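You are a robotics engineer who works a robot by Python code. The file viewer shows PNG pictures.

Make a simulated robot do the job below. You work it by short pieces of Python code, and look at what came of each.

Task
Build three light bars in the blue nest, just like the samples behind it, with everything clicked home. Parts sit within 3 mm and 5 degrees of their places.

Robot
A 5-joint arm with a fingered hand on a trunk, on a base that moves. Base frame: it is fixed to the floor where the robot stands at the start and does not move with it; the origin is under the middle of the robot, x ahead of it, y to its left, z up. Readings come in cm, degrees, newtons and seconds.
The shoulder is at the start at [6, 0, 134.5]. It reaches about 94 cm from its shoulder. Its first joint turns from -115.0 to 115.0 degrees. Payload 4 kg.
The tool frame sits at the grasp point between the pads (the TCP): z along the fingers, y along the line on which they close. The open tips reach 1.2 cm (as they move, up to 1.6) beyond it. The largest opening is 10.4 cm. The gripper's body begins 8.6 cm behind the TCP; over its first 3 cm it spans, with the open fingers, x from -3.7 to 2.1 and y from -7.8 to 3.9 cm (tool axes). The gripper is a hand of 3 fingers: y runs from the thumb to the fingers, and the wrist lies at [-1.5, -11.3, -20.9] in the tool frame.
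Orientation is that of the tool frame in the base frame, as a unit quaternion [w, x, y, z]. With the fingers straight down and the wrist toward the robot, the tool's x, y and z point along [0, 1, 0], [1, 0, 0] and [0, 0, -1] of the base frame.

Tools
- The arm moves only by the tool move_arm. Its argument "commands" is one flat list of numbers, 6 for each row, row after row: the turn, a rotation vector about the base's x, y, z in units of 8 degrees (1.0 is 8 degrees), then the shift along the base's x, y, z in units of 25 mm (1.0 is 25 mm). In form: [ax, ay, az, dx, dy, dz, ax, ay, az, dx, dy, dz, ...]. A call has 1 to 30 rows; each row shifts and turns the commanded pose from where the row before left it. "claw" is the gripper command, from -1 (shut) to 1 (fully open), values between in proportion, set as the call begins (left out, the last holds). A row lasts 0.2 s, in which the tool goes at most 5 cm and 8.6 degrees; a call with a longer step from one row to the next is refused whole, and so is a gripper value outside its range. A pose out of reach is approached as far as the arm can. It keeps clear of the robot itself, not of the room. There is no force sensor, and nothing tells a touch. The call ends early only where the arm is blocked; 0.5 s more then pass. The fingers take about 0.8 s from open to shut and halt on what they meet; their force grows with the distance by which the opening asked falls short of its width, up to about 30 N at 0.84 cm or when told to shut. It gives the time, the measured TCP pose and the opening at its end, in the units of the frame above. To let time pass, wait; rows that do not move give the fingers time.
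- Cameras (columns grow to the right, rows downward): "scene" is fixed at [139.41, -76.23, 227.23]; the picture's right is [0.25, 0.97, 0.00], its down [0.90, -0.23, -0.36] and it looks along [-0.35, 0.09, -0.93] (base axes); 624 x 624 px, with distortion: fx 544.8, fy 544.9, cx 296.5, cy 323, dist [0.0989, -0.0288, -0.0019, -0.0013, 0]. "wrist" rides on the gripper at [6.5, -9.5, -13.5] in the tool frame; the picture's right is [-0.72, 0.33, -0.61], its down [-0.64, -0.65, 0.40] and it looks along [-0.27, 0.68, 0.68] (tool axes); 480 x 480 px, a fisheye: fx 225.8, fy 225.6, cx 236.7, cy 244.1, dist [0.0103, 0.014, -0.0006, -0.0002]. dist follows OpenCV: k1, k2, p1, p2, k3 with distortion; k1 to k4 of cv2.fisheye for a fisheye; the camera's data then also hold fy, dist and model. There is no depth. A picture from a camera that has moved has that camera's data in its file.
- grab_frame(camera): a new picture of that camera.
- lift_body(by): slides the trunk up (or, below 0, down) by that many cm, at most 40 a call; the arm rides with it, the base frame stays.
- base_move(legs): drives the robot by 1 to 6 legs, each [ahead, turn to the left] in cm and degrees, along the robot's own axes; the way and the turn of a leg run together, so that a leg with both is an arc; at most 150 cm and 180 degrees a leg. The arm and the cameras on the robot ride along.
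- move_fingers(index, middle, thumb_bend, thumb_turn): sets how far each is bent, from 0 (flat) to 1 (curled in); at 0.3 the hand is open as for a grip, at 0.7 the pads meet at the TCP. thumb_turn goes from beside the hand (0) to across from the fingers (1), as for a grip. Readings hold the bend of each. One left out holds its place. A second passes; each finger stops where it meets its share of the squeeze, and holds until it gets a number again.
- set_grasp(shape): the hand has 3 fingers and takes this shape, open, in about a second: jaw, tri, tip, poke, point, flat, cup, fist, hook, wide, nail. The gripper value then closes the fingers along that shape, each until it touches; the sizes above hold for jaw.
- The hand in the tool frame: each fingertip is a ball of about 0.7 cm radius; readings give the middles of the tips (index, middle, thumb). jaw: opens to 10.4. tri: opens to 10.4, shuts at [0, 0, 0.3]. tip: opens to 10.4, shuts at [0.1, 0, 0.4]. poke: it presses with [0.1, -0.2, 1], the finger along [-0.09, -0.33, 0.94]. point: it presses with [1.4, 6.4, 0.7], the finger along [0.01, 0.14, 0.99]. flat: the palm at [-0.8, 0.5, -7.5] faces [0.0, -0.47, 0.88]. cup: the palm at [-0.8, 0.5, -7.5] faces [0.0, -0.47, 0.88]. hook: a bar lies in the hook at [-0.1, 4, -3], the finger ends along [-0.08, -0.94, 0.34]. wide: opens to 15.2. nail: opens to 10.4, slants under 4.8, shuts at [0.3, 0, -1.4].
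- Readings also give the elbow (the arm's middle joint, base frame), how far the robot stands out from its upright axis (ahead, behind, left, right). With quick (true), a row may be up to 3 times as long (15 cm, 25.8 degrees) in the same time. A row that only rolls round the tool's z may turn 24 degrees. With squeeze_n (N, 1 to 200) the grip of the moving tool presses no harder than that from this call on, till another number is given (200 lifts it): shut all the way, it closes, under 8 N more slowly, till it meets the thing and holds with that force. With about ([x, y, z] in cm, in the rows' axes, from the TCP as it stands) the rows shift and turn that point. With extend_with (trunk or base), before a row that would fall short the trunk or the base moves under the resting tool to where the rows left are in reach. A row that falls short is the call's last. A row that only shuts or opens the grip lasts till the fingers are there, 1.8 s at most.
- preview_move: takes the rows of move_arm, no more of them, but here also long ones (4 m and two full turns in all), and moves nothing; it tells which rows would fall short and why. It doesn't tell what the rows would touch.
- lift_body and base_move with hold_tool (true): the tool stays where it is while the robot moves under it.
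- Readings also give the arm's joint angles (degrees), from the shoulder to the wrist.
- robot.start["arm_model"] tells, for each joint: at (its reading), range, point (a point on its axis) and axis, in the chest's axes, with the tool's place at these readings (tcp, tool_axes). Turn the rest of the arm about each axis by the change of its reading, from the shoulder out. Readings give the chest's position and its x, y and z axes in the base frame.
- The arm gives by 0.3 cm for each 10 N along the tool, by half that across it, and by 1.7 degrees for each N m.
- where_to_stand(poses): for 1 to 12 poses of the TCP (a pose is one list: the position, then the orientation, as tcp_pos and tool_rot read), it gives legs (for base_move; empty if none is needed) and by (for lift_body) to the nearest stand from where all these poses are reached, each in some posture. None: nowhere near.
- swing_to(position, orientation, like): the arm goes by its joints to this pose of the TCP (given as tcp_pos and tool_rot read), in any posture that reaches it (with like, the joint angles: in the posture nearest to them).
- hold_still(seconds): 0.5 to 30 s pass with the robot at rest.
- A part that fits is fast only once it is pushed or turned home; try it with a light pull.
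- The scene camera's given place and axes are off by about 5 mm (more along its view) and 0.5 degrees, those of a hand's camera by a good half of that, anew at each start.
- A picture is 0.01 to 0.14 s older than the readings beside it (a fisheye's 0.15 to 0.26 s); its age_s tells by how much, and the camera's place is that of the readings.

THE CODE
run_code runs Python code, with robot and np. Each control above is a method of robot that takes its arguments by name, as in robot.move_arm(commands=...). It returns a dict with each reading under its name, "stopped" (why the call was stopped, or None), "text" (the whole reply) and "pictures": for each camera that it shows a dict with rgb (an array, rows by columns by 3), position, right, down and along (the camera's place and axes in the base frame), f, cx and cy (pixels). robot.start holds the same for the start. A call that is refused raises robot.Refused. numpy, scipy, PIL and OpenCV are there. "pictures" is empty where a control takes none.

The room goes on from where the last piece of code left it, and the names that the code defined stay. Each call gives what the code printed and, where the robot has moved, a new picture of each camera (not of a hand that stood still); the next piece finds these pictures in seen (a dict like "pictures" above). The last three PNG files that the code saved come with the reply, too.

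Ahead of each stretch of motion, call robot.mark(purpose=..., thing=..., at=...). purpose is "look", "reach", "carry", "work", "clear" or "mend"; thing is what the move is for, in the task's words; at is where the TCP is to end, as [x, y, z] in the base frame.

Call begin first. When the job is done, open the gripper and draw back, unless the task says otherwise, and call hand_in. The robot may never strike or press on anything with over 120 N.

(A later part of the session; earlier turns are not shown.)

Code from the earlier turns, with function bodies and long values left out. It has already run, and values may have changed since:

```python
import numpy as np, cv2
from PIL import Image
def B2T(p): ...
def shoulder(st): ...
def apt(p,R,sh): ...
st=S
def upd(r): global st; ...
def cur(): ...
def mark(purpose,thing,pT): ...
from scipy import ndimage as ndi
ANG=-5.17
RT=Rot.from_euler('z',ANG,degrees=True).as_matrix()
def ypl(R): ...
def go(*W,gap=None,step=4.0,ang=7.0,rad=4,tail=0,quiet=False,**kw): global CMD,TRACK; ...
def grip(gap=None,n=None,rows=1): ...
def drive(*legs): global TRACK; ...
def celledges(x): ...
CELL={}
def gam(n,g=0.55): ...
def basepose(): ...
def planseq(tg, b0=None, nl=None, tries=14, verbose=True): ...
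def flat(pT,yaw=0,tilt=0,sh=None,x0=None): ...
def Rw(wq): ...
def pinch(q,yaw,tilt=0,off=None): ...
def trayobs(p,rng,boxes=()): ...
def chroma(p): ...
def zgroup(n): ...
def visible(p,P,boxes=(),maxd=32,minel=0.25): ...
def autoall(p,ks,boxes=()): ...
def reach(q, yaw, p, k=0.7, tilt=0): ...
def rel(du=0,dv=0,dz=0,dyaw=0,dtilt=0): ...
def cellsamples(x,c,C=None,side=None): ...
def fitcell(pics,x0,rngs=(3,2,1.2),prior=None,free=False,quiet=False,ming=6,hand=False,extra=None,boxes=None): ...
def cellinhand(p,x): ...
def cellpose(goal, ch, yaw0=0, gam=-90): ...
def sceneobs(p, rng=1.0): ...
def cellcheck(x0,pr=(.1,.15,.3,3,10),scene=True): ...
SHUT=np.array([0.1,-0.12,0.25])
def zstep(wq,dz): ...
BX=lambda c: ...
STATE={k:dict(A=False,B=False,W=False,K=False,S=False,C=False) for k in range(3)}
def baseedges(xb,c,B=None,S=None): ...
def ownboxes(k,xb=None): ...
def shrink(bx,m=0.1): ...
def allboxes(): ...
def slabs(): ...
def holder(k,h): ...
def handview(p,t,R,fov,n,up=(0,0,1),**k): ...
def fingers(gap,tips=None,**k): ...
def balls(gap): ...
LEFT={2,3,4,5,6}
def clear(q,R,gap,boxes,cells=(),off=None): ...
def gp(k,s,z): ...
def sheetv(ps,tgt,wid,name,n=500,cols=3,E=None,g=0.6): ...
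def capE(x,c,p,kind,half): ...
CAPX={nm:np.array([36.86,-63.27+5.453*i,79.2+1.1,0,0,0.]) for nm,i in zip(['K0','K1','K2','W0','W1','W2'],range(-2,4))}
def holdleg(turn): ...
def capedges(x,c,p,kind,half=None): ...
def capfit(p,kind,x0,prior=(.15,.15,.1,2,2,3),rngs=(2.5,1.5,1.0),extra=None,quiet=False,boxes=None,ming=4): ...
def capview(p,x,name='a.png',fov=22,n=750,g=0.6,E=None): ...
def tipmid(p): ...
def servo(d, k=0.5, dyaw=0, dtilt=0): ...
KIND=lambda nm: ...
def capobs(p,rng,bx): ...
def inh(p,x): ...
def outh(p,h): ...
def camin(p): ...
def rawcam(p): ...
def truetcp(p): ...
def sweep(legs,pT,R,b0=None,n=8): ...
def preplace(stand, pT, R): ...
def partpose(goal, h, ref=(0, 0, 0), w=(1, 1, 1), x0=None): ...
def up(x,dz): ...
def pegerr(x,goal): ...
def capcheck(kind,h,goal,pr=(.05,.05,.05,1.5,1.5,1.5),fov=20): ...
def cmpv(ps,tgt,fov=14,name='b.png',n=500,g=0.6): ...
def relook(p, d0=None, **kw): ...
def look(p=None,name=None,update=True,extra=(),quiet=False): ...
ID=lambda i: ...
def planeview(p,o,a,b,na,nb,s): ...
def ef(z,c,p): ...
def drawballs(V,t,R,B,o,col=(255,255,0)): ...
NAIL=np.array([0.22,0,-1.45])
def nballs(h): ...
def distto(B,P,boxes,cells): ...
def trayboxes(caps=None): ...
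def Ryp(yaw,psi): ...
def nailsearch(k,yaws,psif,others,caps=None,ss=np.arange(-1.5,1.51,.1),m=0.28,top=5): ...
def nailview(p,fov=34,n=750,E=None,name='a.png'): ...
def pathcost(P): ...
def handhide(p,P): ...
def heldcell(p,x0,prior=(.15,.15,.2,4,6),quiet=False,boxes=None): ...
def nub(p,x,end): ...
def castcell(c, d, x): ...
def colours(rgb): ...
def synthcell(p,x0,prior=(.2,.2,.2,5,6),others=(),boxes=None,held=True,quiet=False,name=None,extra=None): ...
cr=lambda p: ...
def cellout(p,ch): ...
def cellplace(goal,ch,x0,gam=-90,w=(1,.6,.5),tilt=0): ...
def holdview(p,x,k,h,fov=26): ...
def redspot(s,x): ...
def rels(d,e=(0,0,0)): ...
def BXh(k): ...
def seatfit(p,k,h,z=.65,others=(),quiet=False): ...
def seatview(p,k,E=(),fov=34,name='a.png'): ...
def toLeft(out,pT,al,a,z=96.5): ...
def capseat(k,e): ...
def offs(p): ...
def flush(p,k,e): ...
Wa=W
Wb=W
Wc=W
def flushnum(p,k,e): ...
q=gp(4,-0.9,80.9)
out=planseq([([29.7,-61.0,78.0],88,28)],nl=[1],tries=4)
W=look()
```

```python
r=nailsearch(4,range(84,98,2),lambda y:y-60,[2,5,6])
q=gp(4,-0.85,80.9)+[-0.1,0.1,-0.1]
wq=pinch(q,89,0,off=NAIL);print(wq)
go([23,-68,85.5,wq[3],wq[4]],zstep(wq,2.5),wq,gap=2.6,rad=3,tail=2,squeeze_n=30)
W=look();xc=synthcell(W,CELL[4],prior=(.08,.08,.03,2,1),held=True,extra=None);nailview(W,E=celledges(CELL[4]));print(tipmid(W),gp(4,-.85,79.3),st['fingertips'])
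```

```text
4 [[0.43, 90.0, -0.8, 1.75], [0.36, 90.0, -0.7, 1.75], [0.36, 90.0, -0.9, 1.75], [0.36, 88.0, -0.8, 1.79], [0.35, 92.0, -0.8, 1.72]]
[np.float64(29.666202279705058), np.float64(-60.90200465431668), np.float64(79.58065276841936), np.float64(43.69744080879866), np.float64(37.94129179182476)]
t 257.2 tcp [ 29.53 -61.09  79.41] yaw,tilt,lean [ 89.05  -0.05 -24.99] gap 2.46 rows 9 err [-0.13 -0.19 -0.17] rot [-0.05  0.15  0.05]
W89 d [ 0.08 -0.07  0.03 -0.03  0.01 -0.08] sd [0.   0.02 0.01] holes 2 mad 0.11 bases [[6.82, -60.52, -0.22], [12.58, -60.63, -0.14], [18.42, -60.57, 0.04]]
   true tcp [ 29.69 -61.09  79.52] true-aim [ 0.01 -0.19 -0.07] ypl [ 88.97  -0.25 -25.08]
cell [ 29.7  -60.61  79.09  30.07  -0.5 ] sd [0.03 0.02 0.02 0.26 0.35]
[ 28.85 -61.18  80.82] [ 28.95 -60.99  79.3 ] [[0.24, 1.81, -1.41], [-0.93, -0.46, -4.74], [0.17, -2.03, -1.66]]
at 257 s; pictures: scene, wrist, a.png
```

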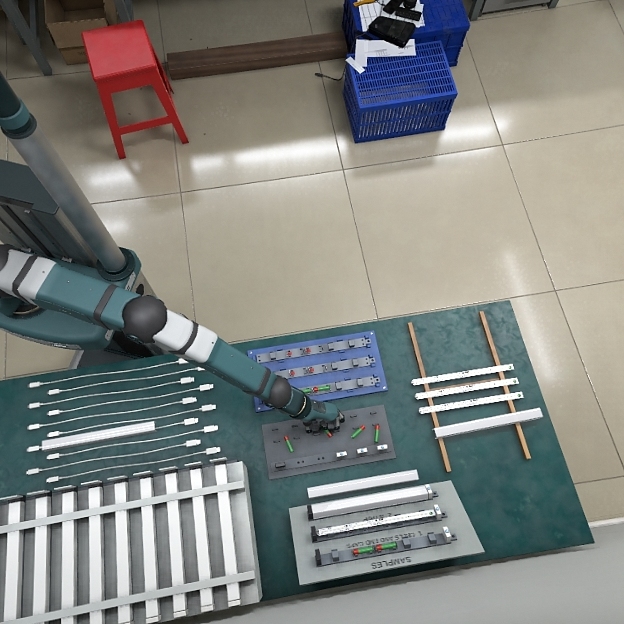

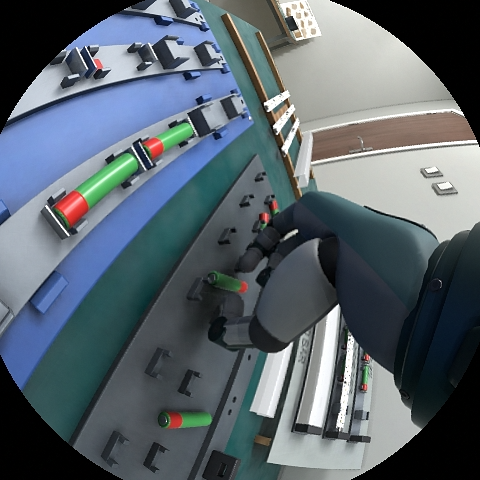

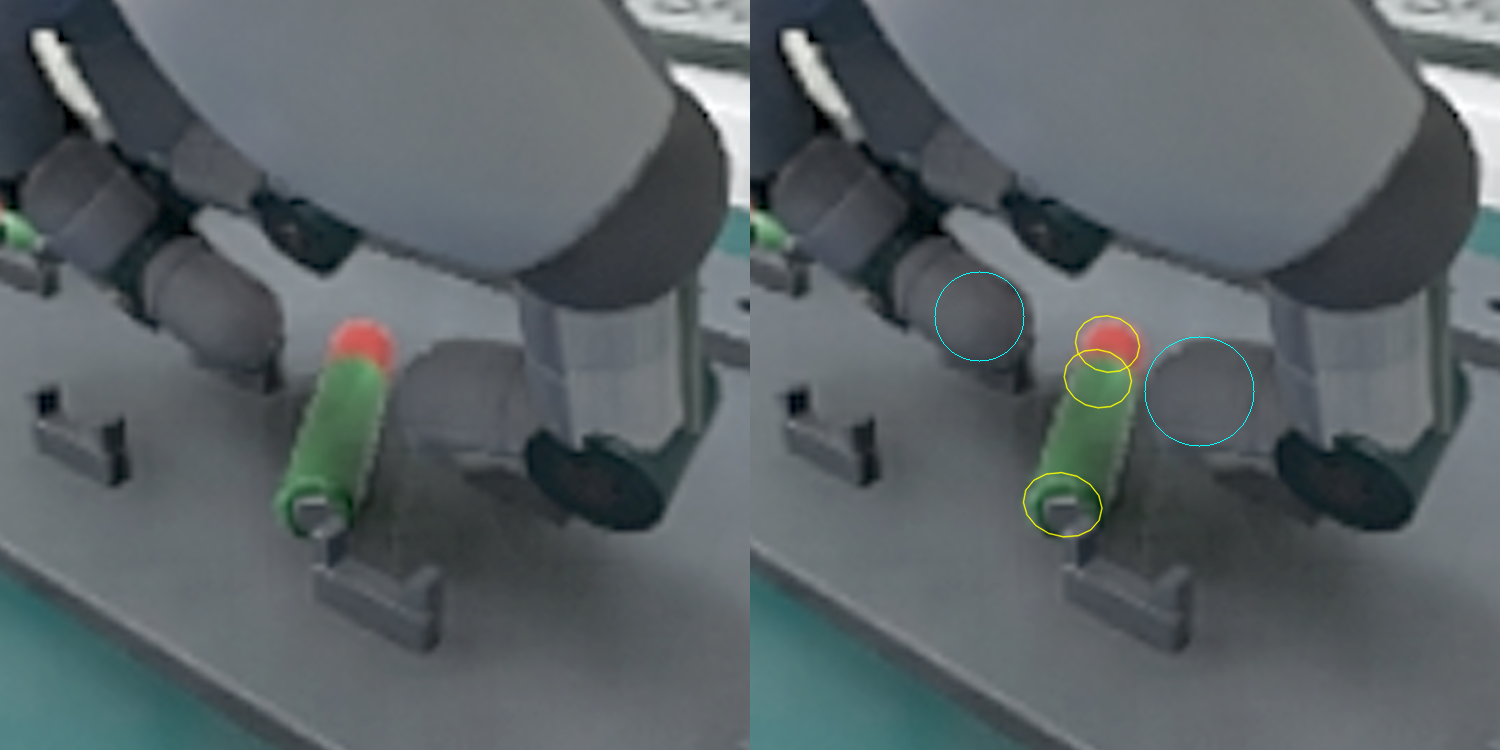

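```python
for h in 'AB':
    c=holder(2,h);x=fitcell([ID('W77'),W],np.r_[c+[0,0,.52],-90,0],rngs=(2,1.5,1.2),boxes=BXh(2),hand=True);print(x[:3]-c)
w1=rel(0.06,0.1,-1.56)
go(zstep(w1,1.0),w1,step=0.8,tail=1,rad=0.4)
W=look(quiet=True);print(tipmid(W),offs(W))
grip(n=6,rows=2)
W=look();x0=np.r_[tipmid(W)[:2]+[0.85,0],79.13,3,0];xc=synthcell(W,x0,prior=(.25,.15,.03,15,1));nailview(W,E=celledges(xc));print(tipmid(W),st['fingertips'])
```

```text
cell [ 18.4  -59.7   79.96 -90.24  -1.46] sd [0.   0.01 0.01 0.19 0.24] n [35, 37] mad 0.32
[-0.01  0.03  0.53]
cell [ 18.4  -65.16  80.02 -88.53  -2.76] sd [0.   0.01 0.01 0.13 0.24] n [36, 42] mad 0.29
[-0.01  0.    0.59]
t 258.2 tcp [ 29.63 -60.85  78.32] yaw,tilt,lean [ 89.05  -0.05 -25.1 ] gap 2.62 rows 4 err [-0.1  -0.05  0.29] rot [-0.05  0.01  0.05]
[ 28.99 -60.94  79.48] [ 0.02 -0.15  0.21]
t 259.1 tcp [ 29.68 -60.61  78.21] [ 89.08   0.06 -25.09] gap 1.37 bend [0.74, 0.93, 0.5, 1.0] tips [[0.3, 1.12, -1.37], [-0.8, -0.32, -4.68], [0.21, -1.8, -1.48]]
W91 d [ 0.06 -0.24 -0.05  0.01 -0.03 -0.15] sd [0.   0.03 0.01] holes 0 mad 0.10 bases [[6.81, -60.54, -0.18], [12.58, -60.64, -0.19], [18.42, -60.56, -0.08]]
   true tcp [ 29.73 -60.88  78.29] true-aim [-0.01 -0.08  0.25] ypl [ 88.88   0.11 -25.09]
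cell [ 29.74 -60.86  79.09  23.88  -0.42] sd [0.03 0.03 0.02 0.32 0.36]
[ 28.88 -61.21  79.47] [[0.3, 1.12, -1.37], [-0.8, -0.32, -4.68], [0.21, -1.8, -1.48]]
at 259 s; pictures: scene, wrist, a.png
```

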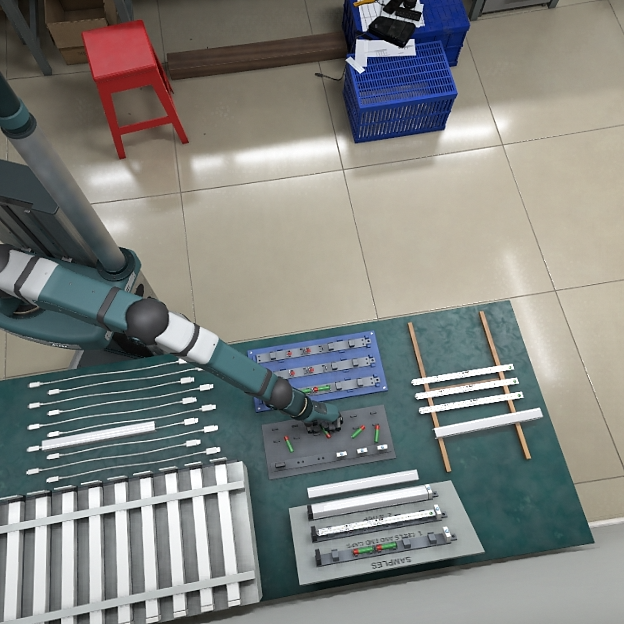

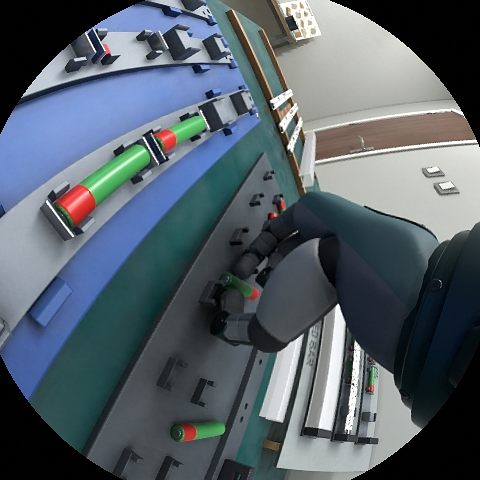

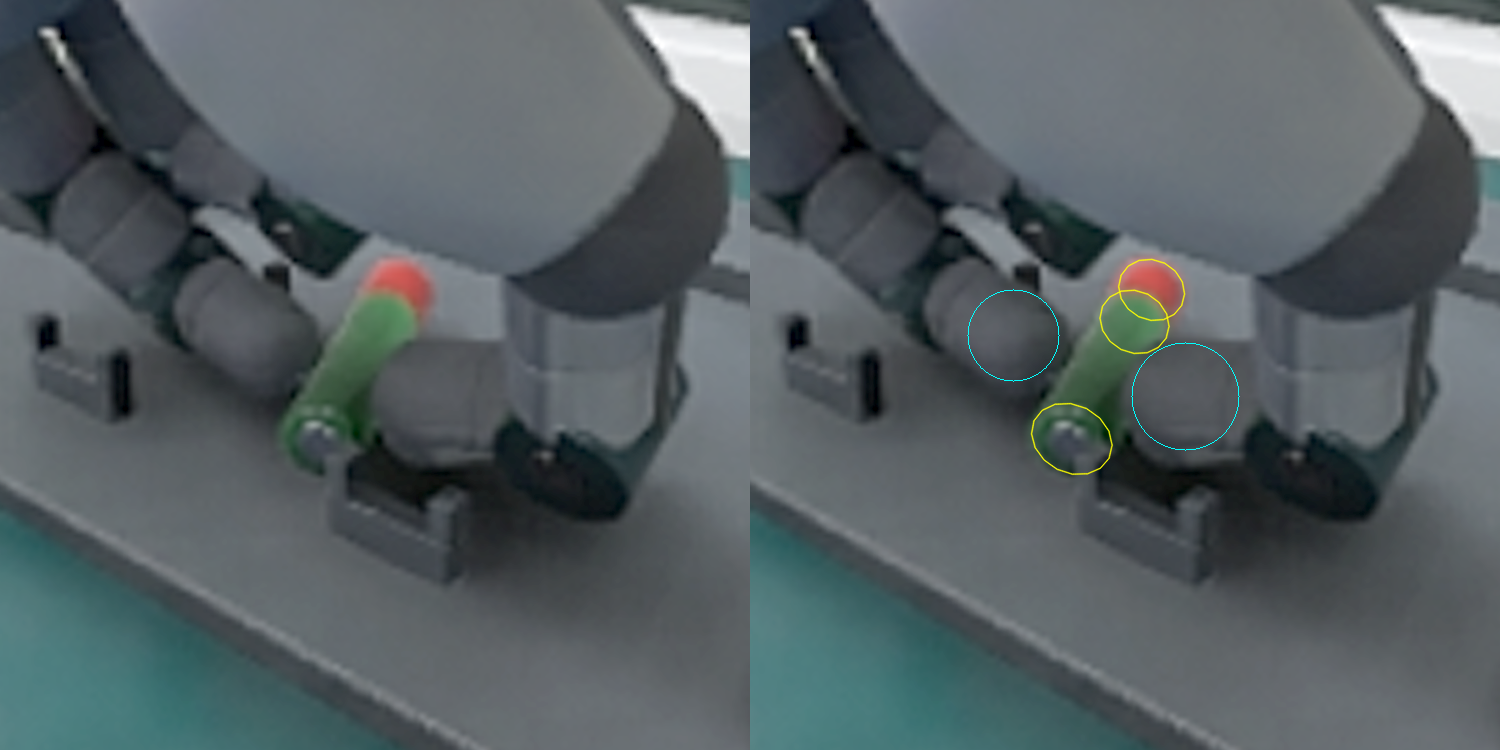

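```python
go(rel(0,0.0,0.17),gap=0,squeeze_n=6,tail=3,quiet=True)
grip(n=6)
W=look();xc=synthcell(W,np.r_[xc[:3],10,0],prior=(.25,.25,.05,15,2));nailview(W,E=celledges(xc));print(tipmid(W),st['fingertips'])
```

```text
t 261.0 tcp [ 29.58 -60.81  78.41] [ 89.05  -0.05 -25.1 ] gap 0.57 bend [0.76, 1.0, 0.5, 1.0] tips [[0.43, 0.56, -1.43], [-0.8, -0.24, -5.95], [0.28, -1.51, -1.45]]
W92 d [ 0.02 -0.19  0.05  0.02  0.02 -0.14] sd [0.   0.03 0.01] holes 0 mad 0.10 bases [[6.81, -60.55, -0.2], [12.58, -60.65, -0.2], [18.42, -60.57, -0.09]]
   true tcp [ 29.7  -60.99  78.34] true-aim [-0.03 -0.19  0.13] ypl [ 88.9   -0.02 -25.08]
cell [ 29.94 -61.33  79.06  -0.7    0.49] sd [0.05 0.04 0.03 0.66 0.54]
[ 28.76 -61.45  79.5 ] [[0.43, 0.56, -1.43], [-0.8, -0.24, -5.95], [0.28, -1.51, -1.45]]
at 261 s; pictures: scene, wrist, a.png
```

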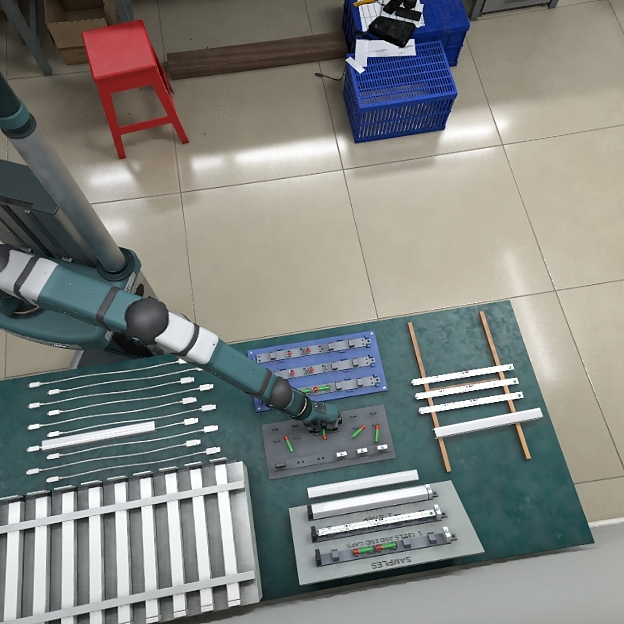

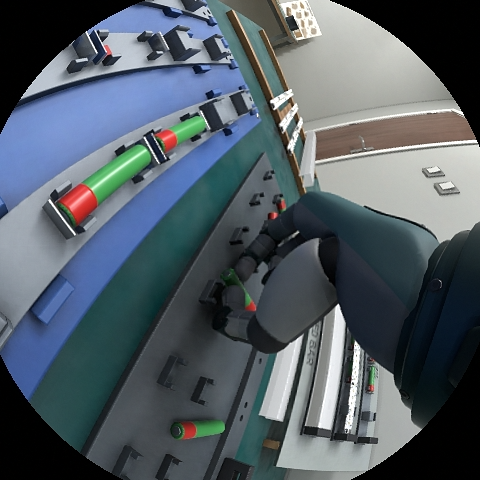

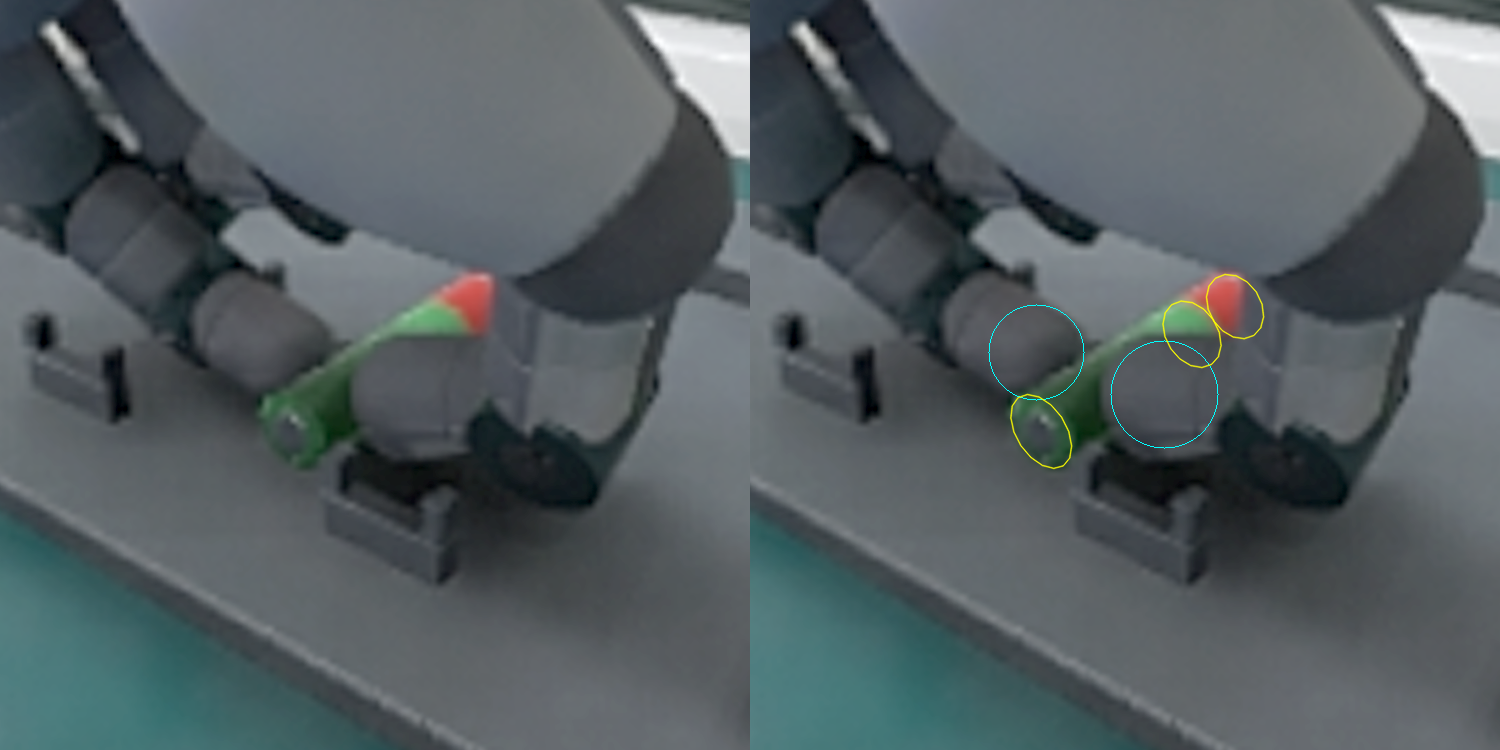

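```python
CH=cellinhand(W,xc);print(CH);W92=W
mark('carry','cell',holder(1,'B'))
w0=rel();go(zstep(w0,3.4),step=0.8,tail=2)
W=look();xc=synthcell(W,cellout(W,CH),prior=(.08,.08,.15,3,8),others=[CELL[5]]);nailview(W,E=celledges(xc),fov=26);print(cellinhand(W,xc),st['fingertips'])
```

```text
(array([-0.53, -0.33, -0.54]), array([-0.91,  0.01,  0.42]))
t 262.7 tcp [ 29.72 -60.66  81.55] yaw,tilt,lean [ 89.03  -0.16 -25.1 ] gap 0.65 rows 8 err [-0.02  0.15 -0.06] rot [-0.16  0.02  0.03]
W93 d [-0.01 -0.16 -0.01 -0.04 -0.01 -0.1 ] sd [0.01 0.02 0.01] holes 6 mad 0.09 bases [[6.81, -60.52, -0.21], [12.58, -60.62, -0.16], [18.42, -60.55, -0.04]]
   true tcp [ 29.84 -60.83  81.63] true-aim [ 0.11 -0.02  0.02] ypl [ 88.91  -0.13 -25.13]
cell [ 30.16 -61.2   82.33  -0.67   2.53] sd [0.04 0.03 0.03 0.64 0.53]
(array([-0.59, -0.37, -0.5 ]), array([-0.92,  0.01,  0.38])) [[0.43, 0.56, -1.43], [-0.82, -0.37, -5.36], [0.25, -1.62, -1.45]]
at 263 s; pictures: scene, wrist, a.png
```

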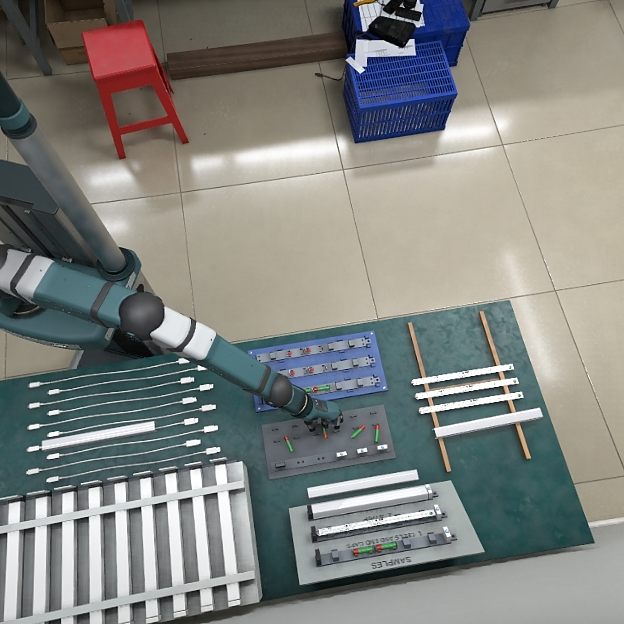

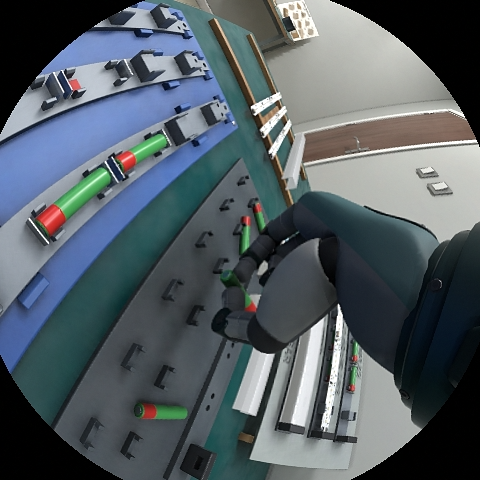

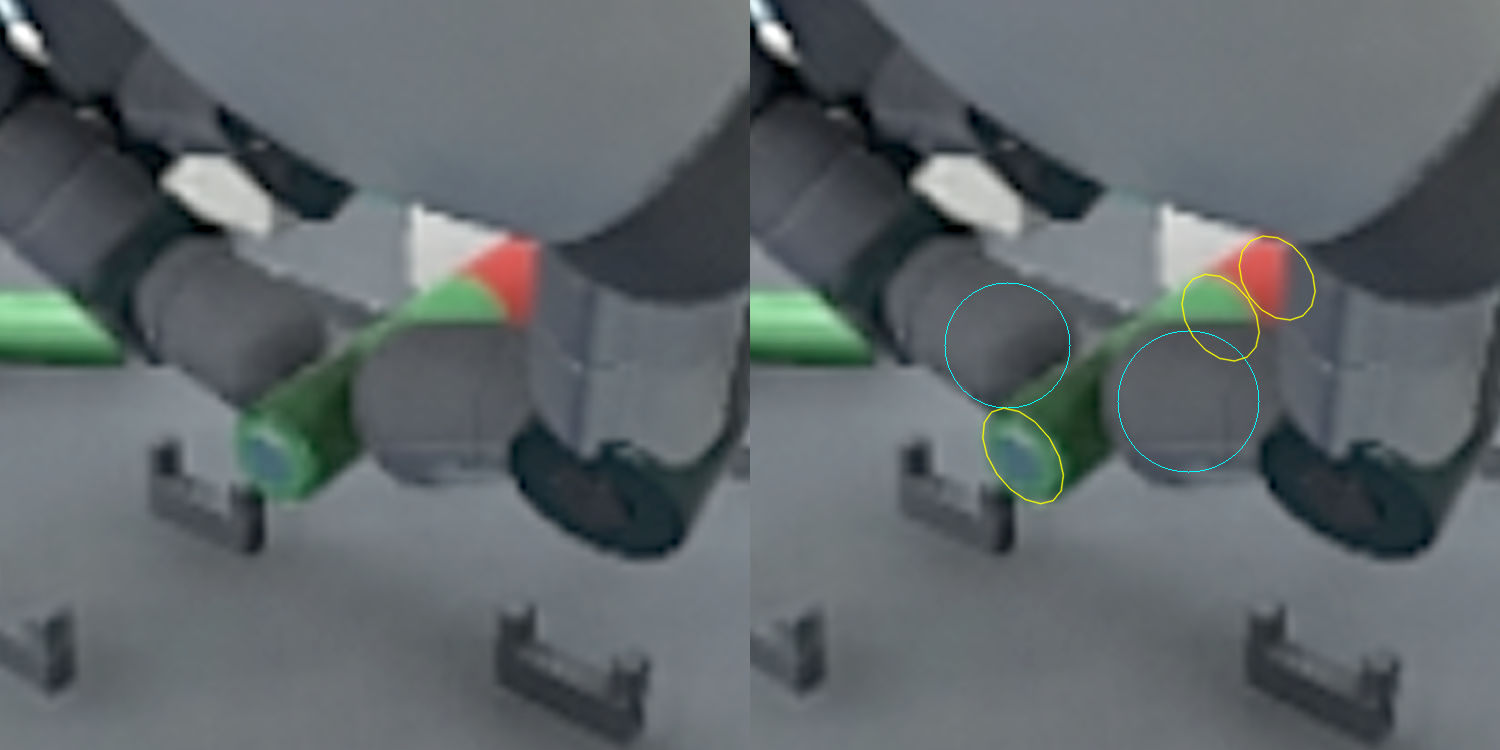

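```python
LEFT.discard(4);CH=(np.array([-0.56,-0.38,-0.55]),np.array([-0.92,0.01,0.39]))
a=apt(*cur(),shoulder(st));psi=ypl(cur()[1])[0]-(a[0]-ANG);print(a,psi)
hq=holder(1,'B')+[0.4,0.3,0.4]
out=planseq([(hq,0,psi-1.5),([36.8,-73.95,81.0],0,26),([6.8,-75.5,81.4],89,26)],nl=[2,0,2],tries=8)
q,S_=toLeft(out,hq+[1,0,0],-psi+1.5,a,88);print(S_.round(0).tolist())
```

```text
[54.53 43.54 37.92 -0.09] 29.33348941091706
cost 202.9
  legs [[-18.3, -50.7], [-74.1, -31.1]] stand [ -25.73  -36.59 -106.14] al -28 off -0.30 s 33.0 q 78 pen 0.00
  legs [] stand [ -25.73  -36.59 -106.14] al -26 off 0.42 s 58.6 q 80 pen 0.00
  legs [[64.3, 24.8], [17.2, 56.1]] stand [ -20.05 -113.46  -25.26] al 63 off -0.01 s 32.9 q 88 pen 0.04
[ 18.72 -88.12  88.  ] max u 23.7 [ 6.79 24.55  3.75]
[[19.0, -88.0, 12.0, 25.0, 4.0], [21.0, -91.0, 10.0, 25.0, 4.0], [22.0, -94.0, 9.0, 25.0, 4.0], [23.0, -97.0, 8.0, 25.0, 4.0], [23.0, -101.0, 7.0, 27.0, 4.0], [24.0, -104.0, 7.0, 29.0, 4.0], [24.0, -107.0, 7.0, 31.0, 4.0], [23.0, -111.0, 7.0, 33.0, 4.0], [22.0, -114.0, 8.0, 36.0, 4.0], [20.0, -108.0, 11.0, 34.0, 4.0], [18.0, -102.0, 13.0, 32.0, 4.0], [16.0, -96.0, 14.0, 30.0, 4.0], [15.0, -90.0, 16.0, 30.0, 4.0], [14.0, -84.0, 16.0, 30.0, 4.0], [14.0, -78.0, 18.0, 30.0, 4.0], [14.0, -71.0, 21.0, 30.0, 4.0], [14.0, -65.0, 25.0, 29.0, 4.0]]
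at 263 s; pictures: none, as the robot has not moved
```

```python
p0=B2T(cur()[0])
go([p0[0]-1.5,p0[1]-3,86,a[1],a[2]],[q[0],q[1],86.5,a[1],a[2]],step=4,ang=6,rad=4)
assert st['finger_gap']>0.35
drive(*out[0][0]);print(basepose())
W=look();xc=synthcell(W,cellout(W,CH),prior=(.06,.06,.08,1.5,3));nailview(W,E=celledges(xc),fov=26);print(cellinhand(W,xc),st['fingertips'])
```

```text
t 265.0 tcp [ 18.53 -88.39  86.3 ] yaw,tilt,lean [ 83.73  -0.16 -25.1 ] gap 0.52 rows 9 err [-0.19 -0.27 -0.2 ] rot [-0.04 -0.05 -0.  ]
t 271.5 tcpT [ 13.86 -63.7   86.26] al,th,ph,off [-26.87  43.54  37.92  -0.07] gap 0.67 shT [-27.62 -41.56 118.47] head -105.73 q [-78.7, 42.9, 0.0, 130.9, 0.0, -37.3, -38.0]
[ -26.05  -35.67 -105.73]
W94 d [ 0.18  0.04  0.12  0.   -0.05  0.02] sd [0.01 0.01 0.01] holes 8 mad 0.07 bases [[6.8, -60.5, -0.18], [12.6, -60.58, -0.04], [18.41, -60.49, -0.04]]
   true tcp [ 13.84 -63.55  86.39] true-aim [0.07 0.11 0.1 ] ypl [  2.61  -0.16 -25.13]
cell [ 13.54 -63.9   87.14 -86.14   3.3 ] sd [0.03 0.03 0.03 0.58 0.57]
(array([-0.62, -0.32, -0.54]), array([-0.93,  0.02,  0.37])) [[0.43, 0.56, -1.43], [-0.85, -0.35, -5.49], [0.25, -1.52, -1.52]]
at 271 s; pictures: scene, wrist, a.png
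```

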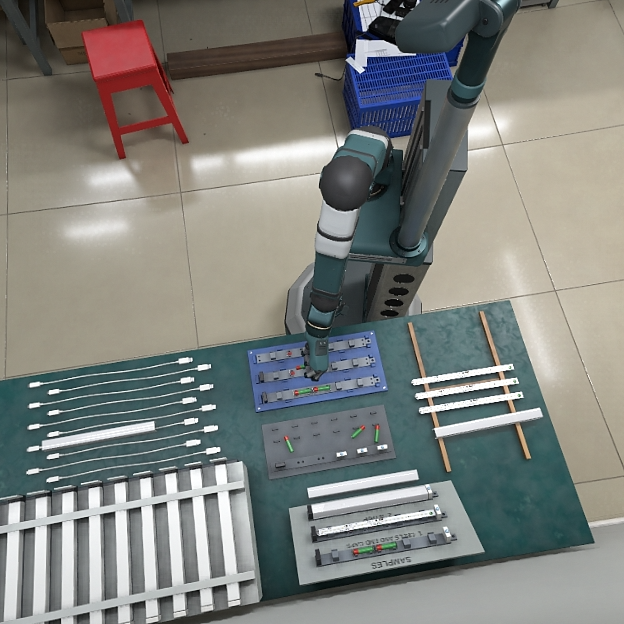

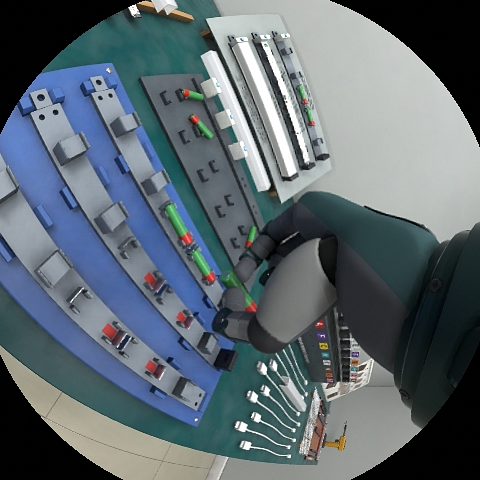

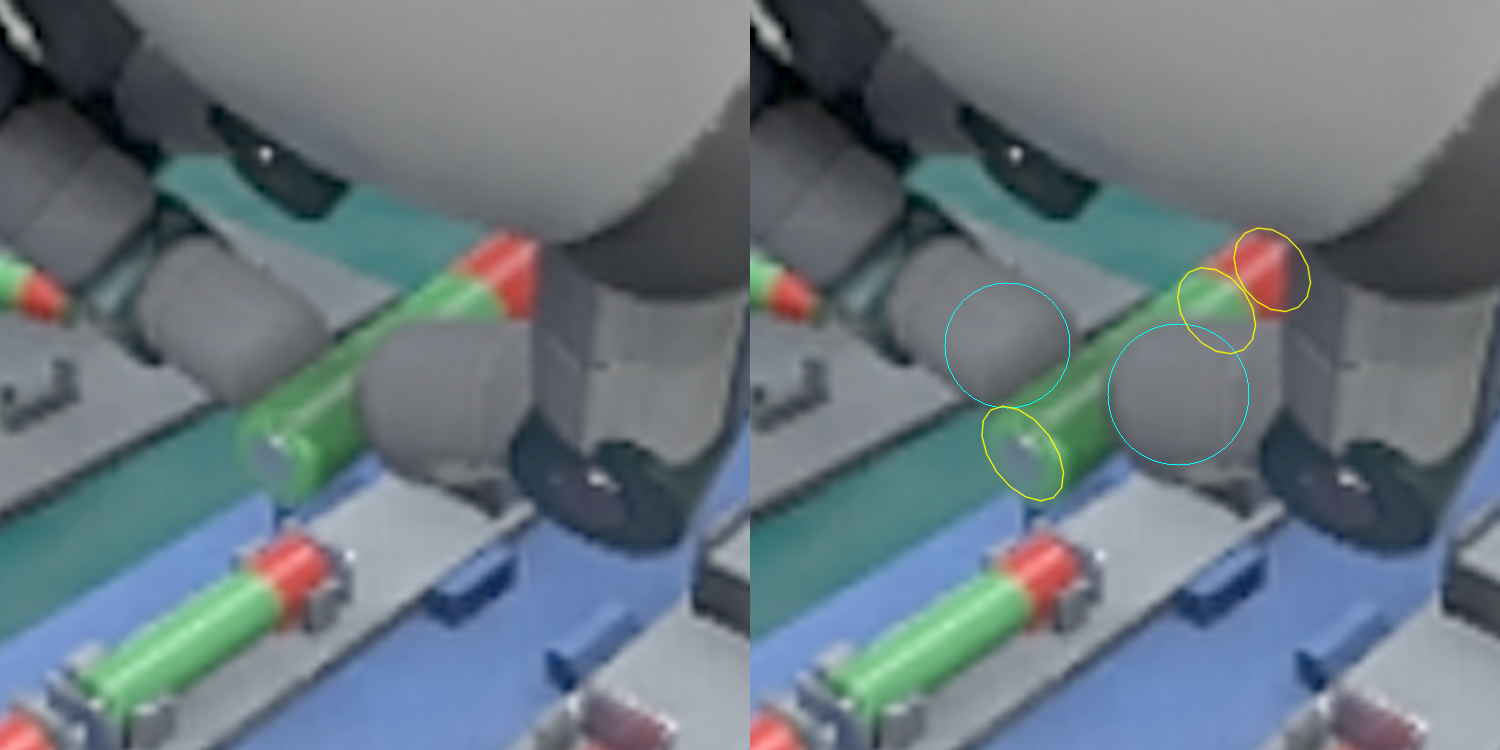

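```python
CH=(np.array([-0.58,-0.35,-0.55]),np.array([-0.925,0.015,0.38]))
def seated(): return [np.r_[holder(k,h)+[0,0,.52],-90,0] for k in range(3) for h in 'AB' if STATE[k][h]]
g=holder(1,'B');wq=cellplace(g+[0,0.03,1.85],CH,a[1:3]);wq[:3]=list(np.array(wq[:3])-[0.03,0.08,0.05])
go(zstep(wq,2.5),wq,rad=2,step=2.5,tail=2)
def cellcheck2(k,h,pr=(.05,.05,.06,1,2),bx=False):
    W=look();xc=synthcell(W,cellout(W,CH),prior=pr,others=seated(),boxes=BXh(k) if bx else None);holdview(W,xc,k,h);x0=cellout(W,CH);print('by the hand alone',x0[:3]-holder(k,h),x0[3:])
    return W,xc
W,xc=cellcheck2(1,'B')
```

```text
yaw, pitch, tilt off [-0.24  0.73 -0.58]
t 272.7 tcp [ 12.92 -64.99  80.58] yaw,tilt,lean [ -1.18  -0.69 -23.09] gap 0.67 rows 6 err [ 0.02 -0.03  0.09] rot [-0.01  0.11  0.04]
W95 d [ 0.11 -0.03  0.01 -0.02 -0.12  0.05] sd [0.   0.02 0.01] holes 5 mad 0.09 bases [[6.8, -60.48, -0.11], [12.59, -60.56, -0.06], [18.39, -60.52, 0.0]]
   true tcp [ 12.94 -65.    80.6 ] true-aim [ 0.03 -0.03  0.11] ypl [ -1.12  -0.71 -23.2 ]
cell [ 12.58 -65.4   81.27 -90.73   0.74] sd [0.03 0.03 0.02 0.5  0.5 ]
cell - holder [ 0.   -0.2   1.84] yaw,pitch [-90.73   0.74] gap 0.67
by the hand alone [ 0.01 -0.11  1.91] [-90.25   0.86]
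at 273 s; pictures: scene, wrist, a.png
```

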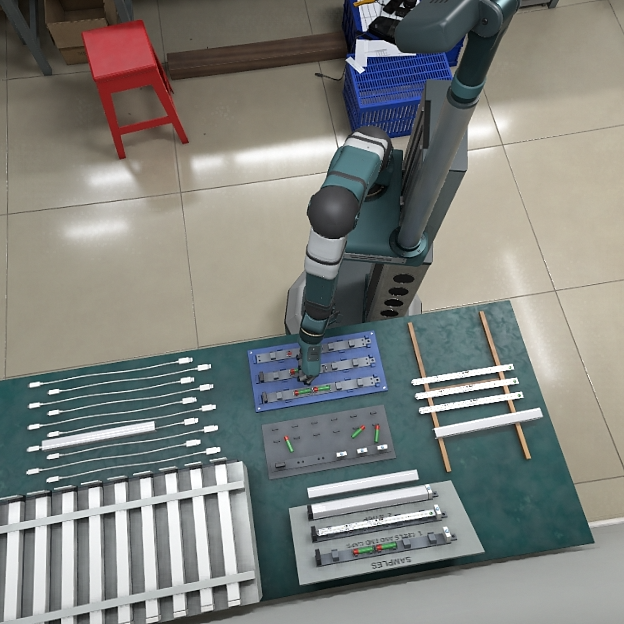

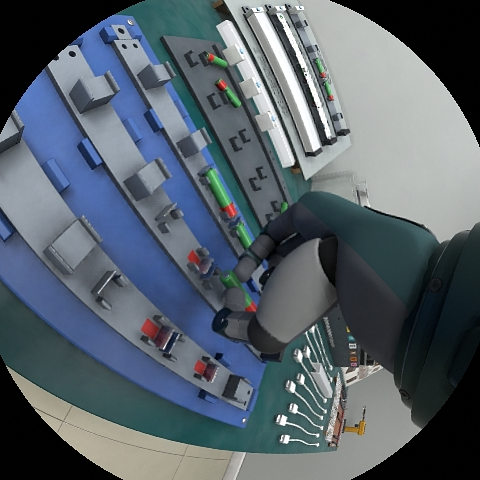

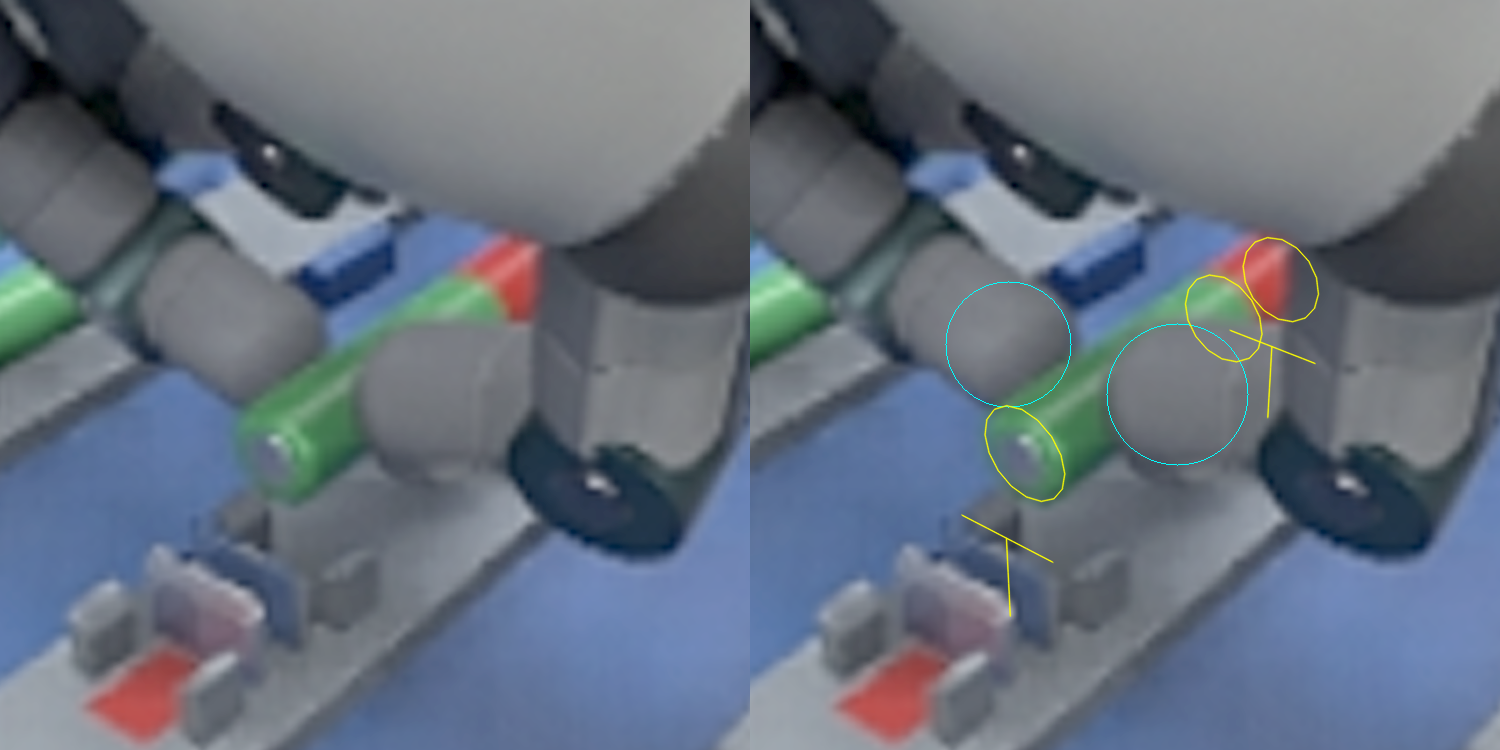

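```python
w1=rel(0.0,0.2,-0.25);go(w1,zstep(w1,-0.62),step=0.35,rad=0.15,tail=2)
W,xc=cellcheck2(1,'B',bx=True)
```

```text
t 274.4 tcp [ 13.03 -64.76  79.76] yaw,tilt,lean [ -1.05  -0.47 -22.98] gap 0.53 rows 6 err [0.12 0.01 0.14] rot [-0.12 -0.11  0.17]
W96 d [ 0.13 -0.01  0.03 -0.03 -0.07  0.01] sd [0.   0.02 0.01] holes 4 mad 0.10 bases [[6.8, -60.48, -0.13], [12.6, -60.46, -0.02], [18.39, -60.51, -0.01]]
   true tcp [ 13.06 -64.7   79.77] true-aim [0.16 0.07 0.15] ypl [ -0.94  -0.59 -23.01]
cell [ 12.64 -65.1   80.45 -89.06  -4.57] sd [0.03 0.03 0.03 0.54 0.48]
cell - holder [0.05 0.04 1.02] yaw,pitch [-89.06  -4.57] gap 0.53
by the hand alone [0.13 0.13 1.08] [-90.07   0.66]
at 274 s; pictures: scene, wrist, a.png
```

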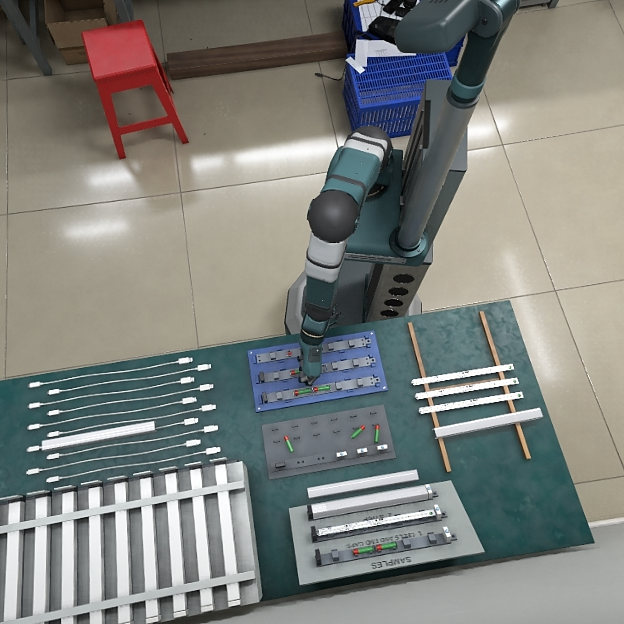

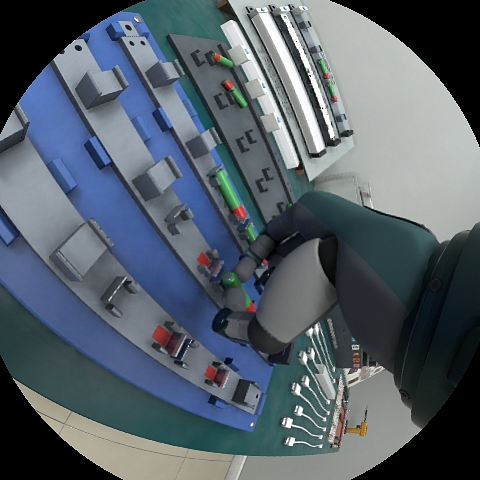

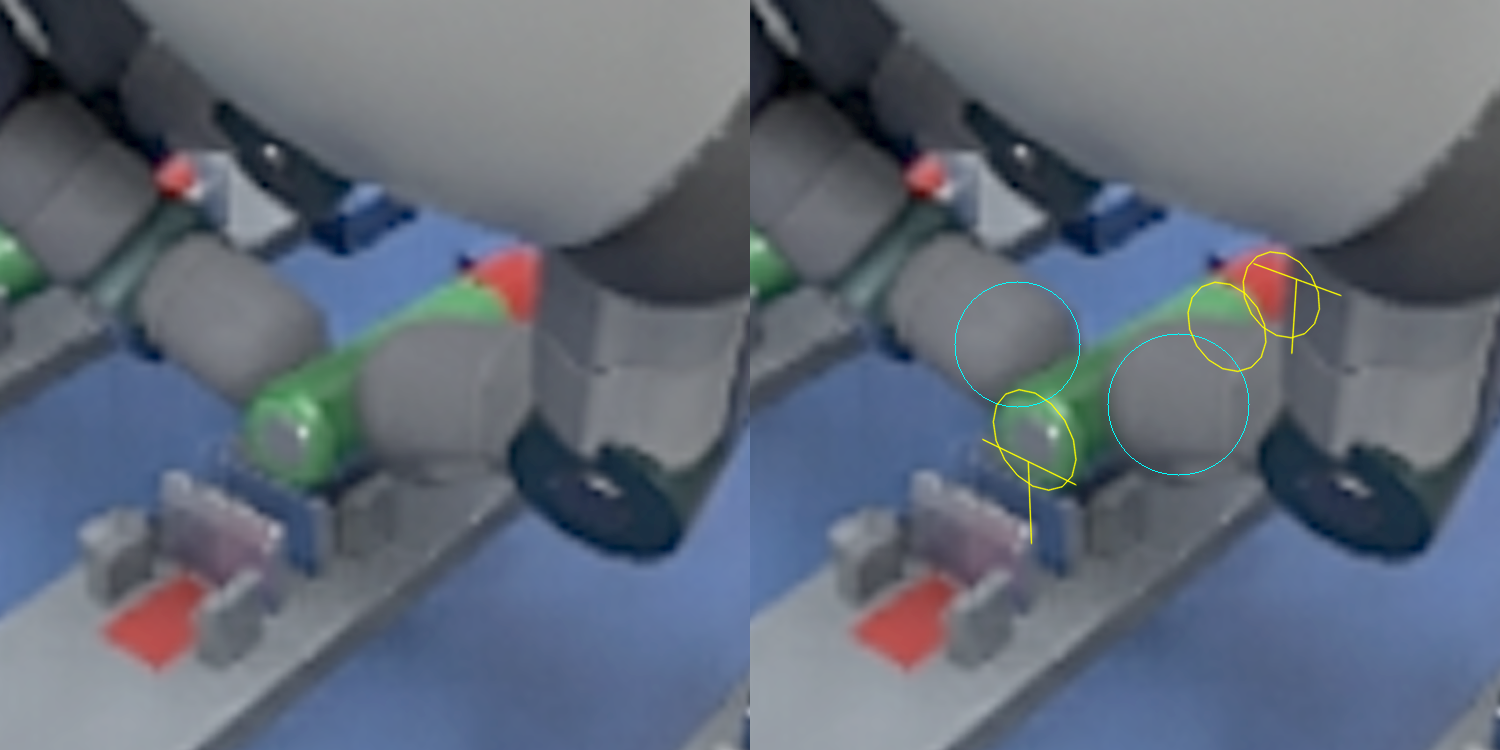

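```python
mark('clear','cell',B2T(cur()[0])+[0,0,4.3])
go(rel(-0.08,-0.06,0.05),gap=1.5,squeeze_n=30,tail=1,quiet=True)
go(rel(0,0,4.3),step=2.5,quiet=True)
upd(robot.set_grasp(shape='tip'))
STATE[1]['B']=True
W=look();xb=seatfit(W,1,'B',.9);seatview(W,1,[xb],34)
```

```text
W97 d [-0.05  0.02 -0.03  0.08 -0.14  0.13] sd [0.01 0.01 0.01] holes 7 mad 0.08 bases [[6.8, -60.49, -0.15], [12.61, -60.49, 0.04], [18.4, -60.5, -0.02]]
   true tcp [ 12.89 -64.76  84.21] true-aim [0.07 0.07 0.22] ypl [ -1.01  -0.66 -23.12]
1 B off [0.02 0.01 1.06] yaw -93.3  red end 1.05 green end 1.08
at 278 s; pictures: scene, wrist, a.png
```

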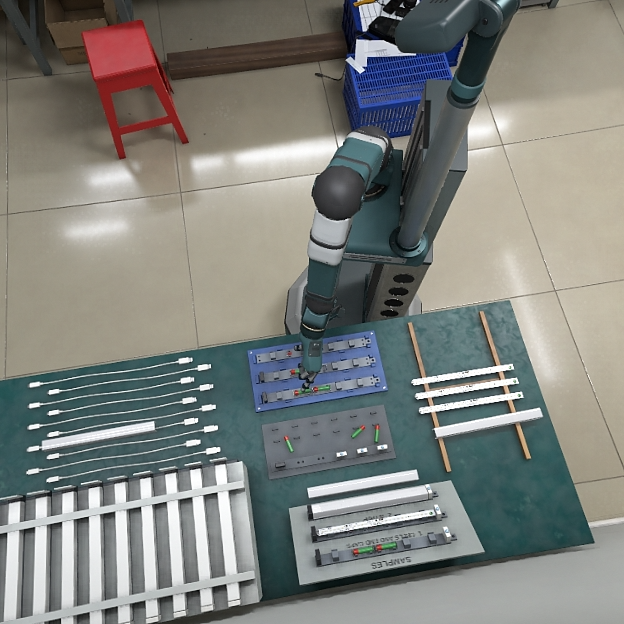

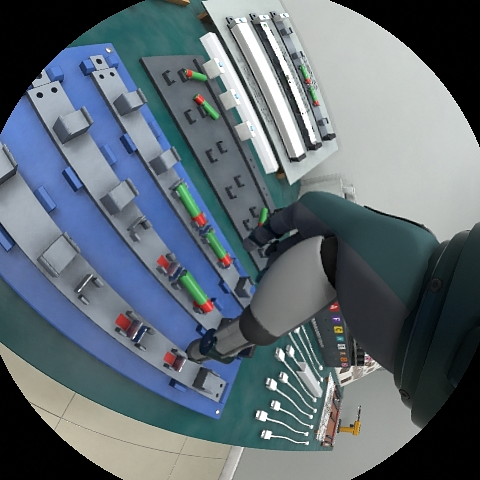

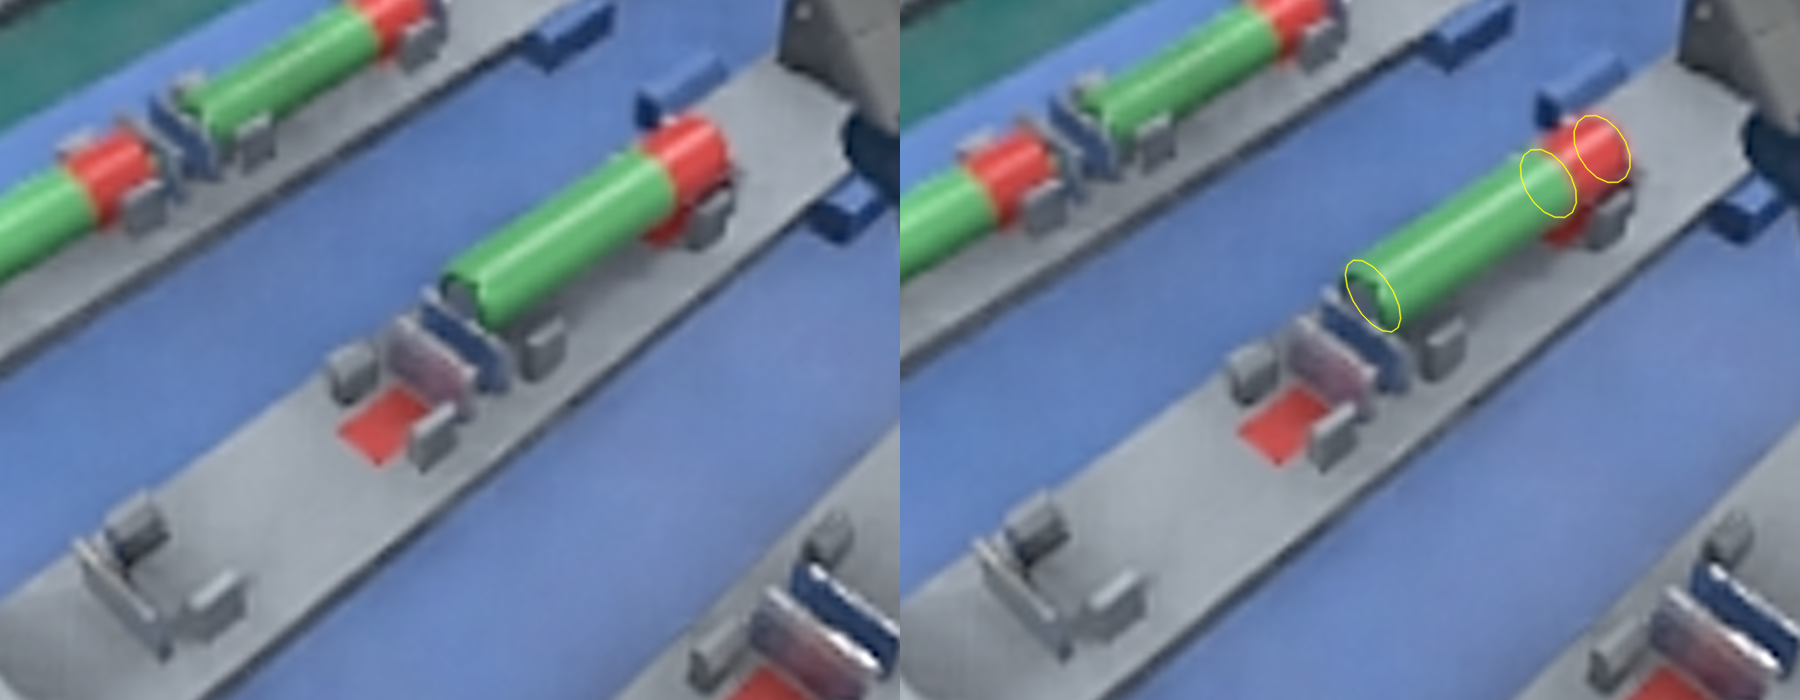

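```python
def presscell(k,h,s=0.0,yaw=-5,z0=2.5,e=(-0.15,0.0)):
    c=holder(k,h);mark('work','cell',c+[0,s,1.7])
    w1=pinch(c+[e[0],s+e[1],z0],yaw,0,off=SHUT);w2=pinch(c+[e[0],s+e[1],0.5],yaw,0,off=SHUT)
    go(zstep(w1,0.7),w1,gap=0,step=1.0,squeeze_n=30,rad=0.5,quiet=True)
    go(w2,step=0.5,tail=1)
    W=look(quiet=True);print('tips',tipmid(W)-c,'give',offs(W));return W
W=presscell(1,'B',0.1)
q=CAPX['K0'][:3]+[0,0,0.45];mark('reach','black end cap',q)
go(rel(1.0,-0.3,5.2),step=3,tail=1,quiet=True)
W=look();xb=seatfit(W,1,'B',.55);seatview(W,1,[xb],32,'b.png')
```

```text
t 282.8 tcp [ 12.76 -65.11  81.18] yaw,tilt,lean [ -4.96   0.51 -20.4 ] gap 0.01 rows 7 err [ 0.19 -0.06  0.98] rot [-0.27 -0.48  0.04]
tips [0.   0.02 1.4 ] give [0.34 0.04 0.93]
W99 d [-0.01 -0.06  0.06  0.03 -0.12 -0.01] sd [0.01 0.02 0.01] holes 5 mad 0.06 bases [[6.8, -60.51, -0.19], [12.59, -60.48, 0.01], [18.41, -60.5, -0.02]]
   true tcp [ 13.74 -65.39  85.57] true-aim [ 0.18 -0.08  0.17] ypl [ -4.88   0.07 -20.05]
1 B off [-0.   -0.01  0.53] yaw -91.6  red end 0.65 green end 0.42
at 284 s; pictures: scene, wrist, b.png
```

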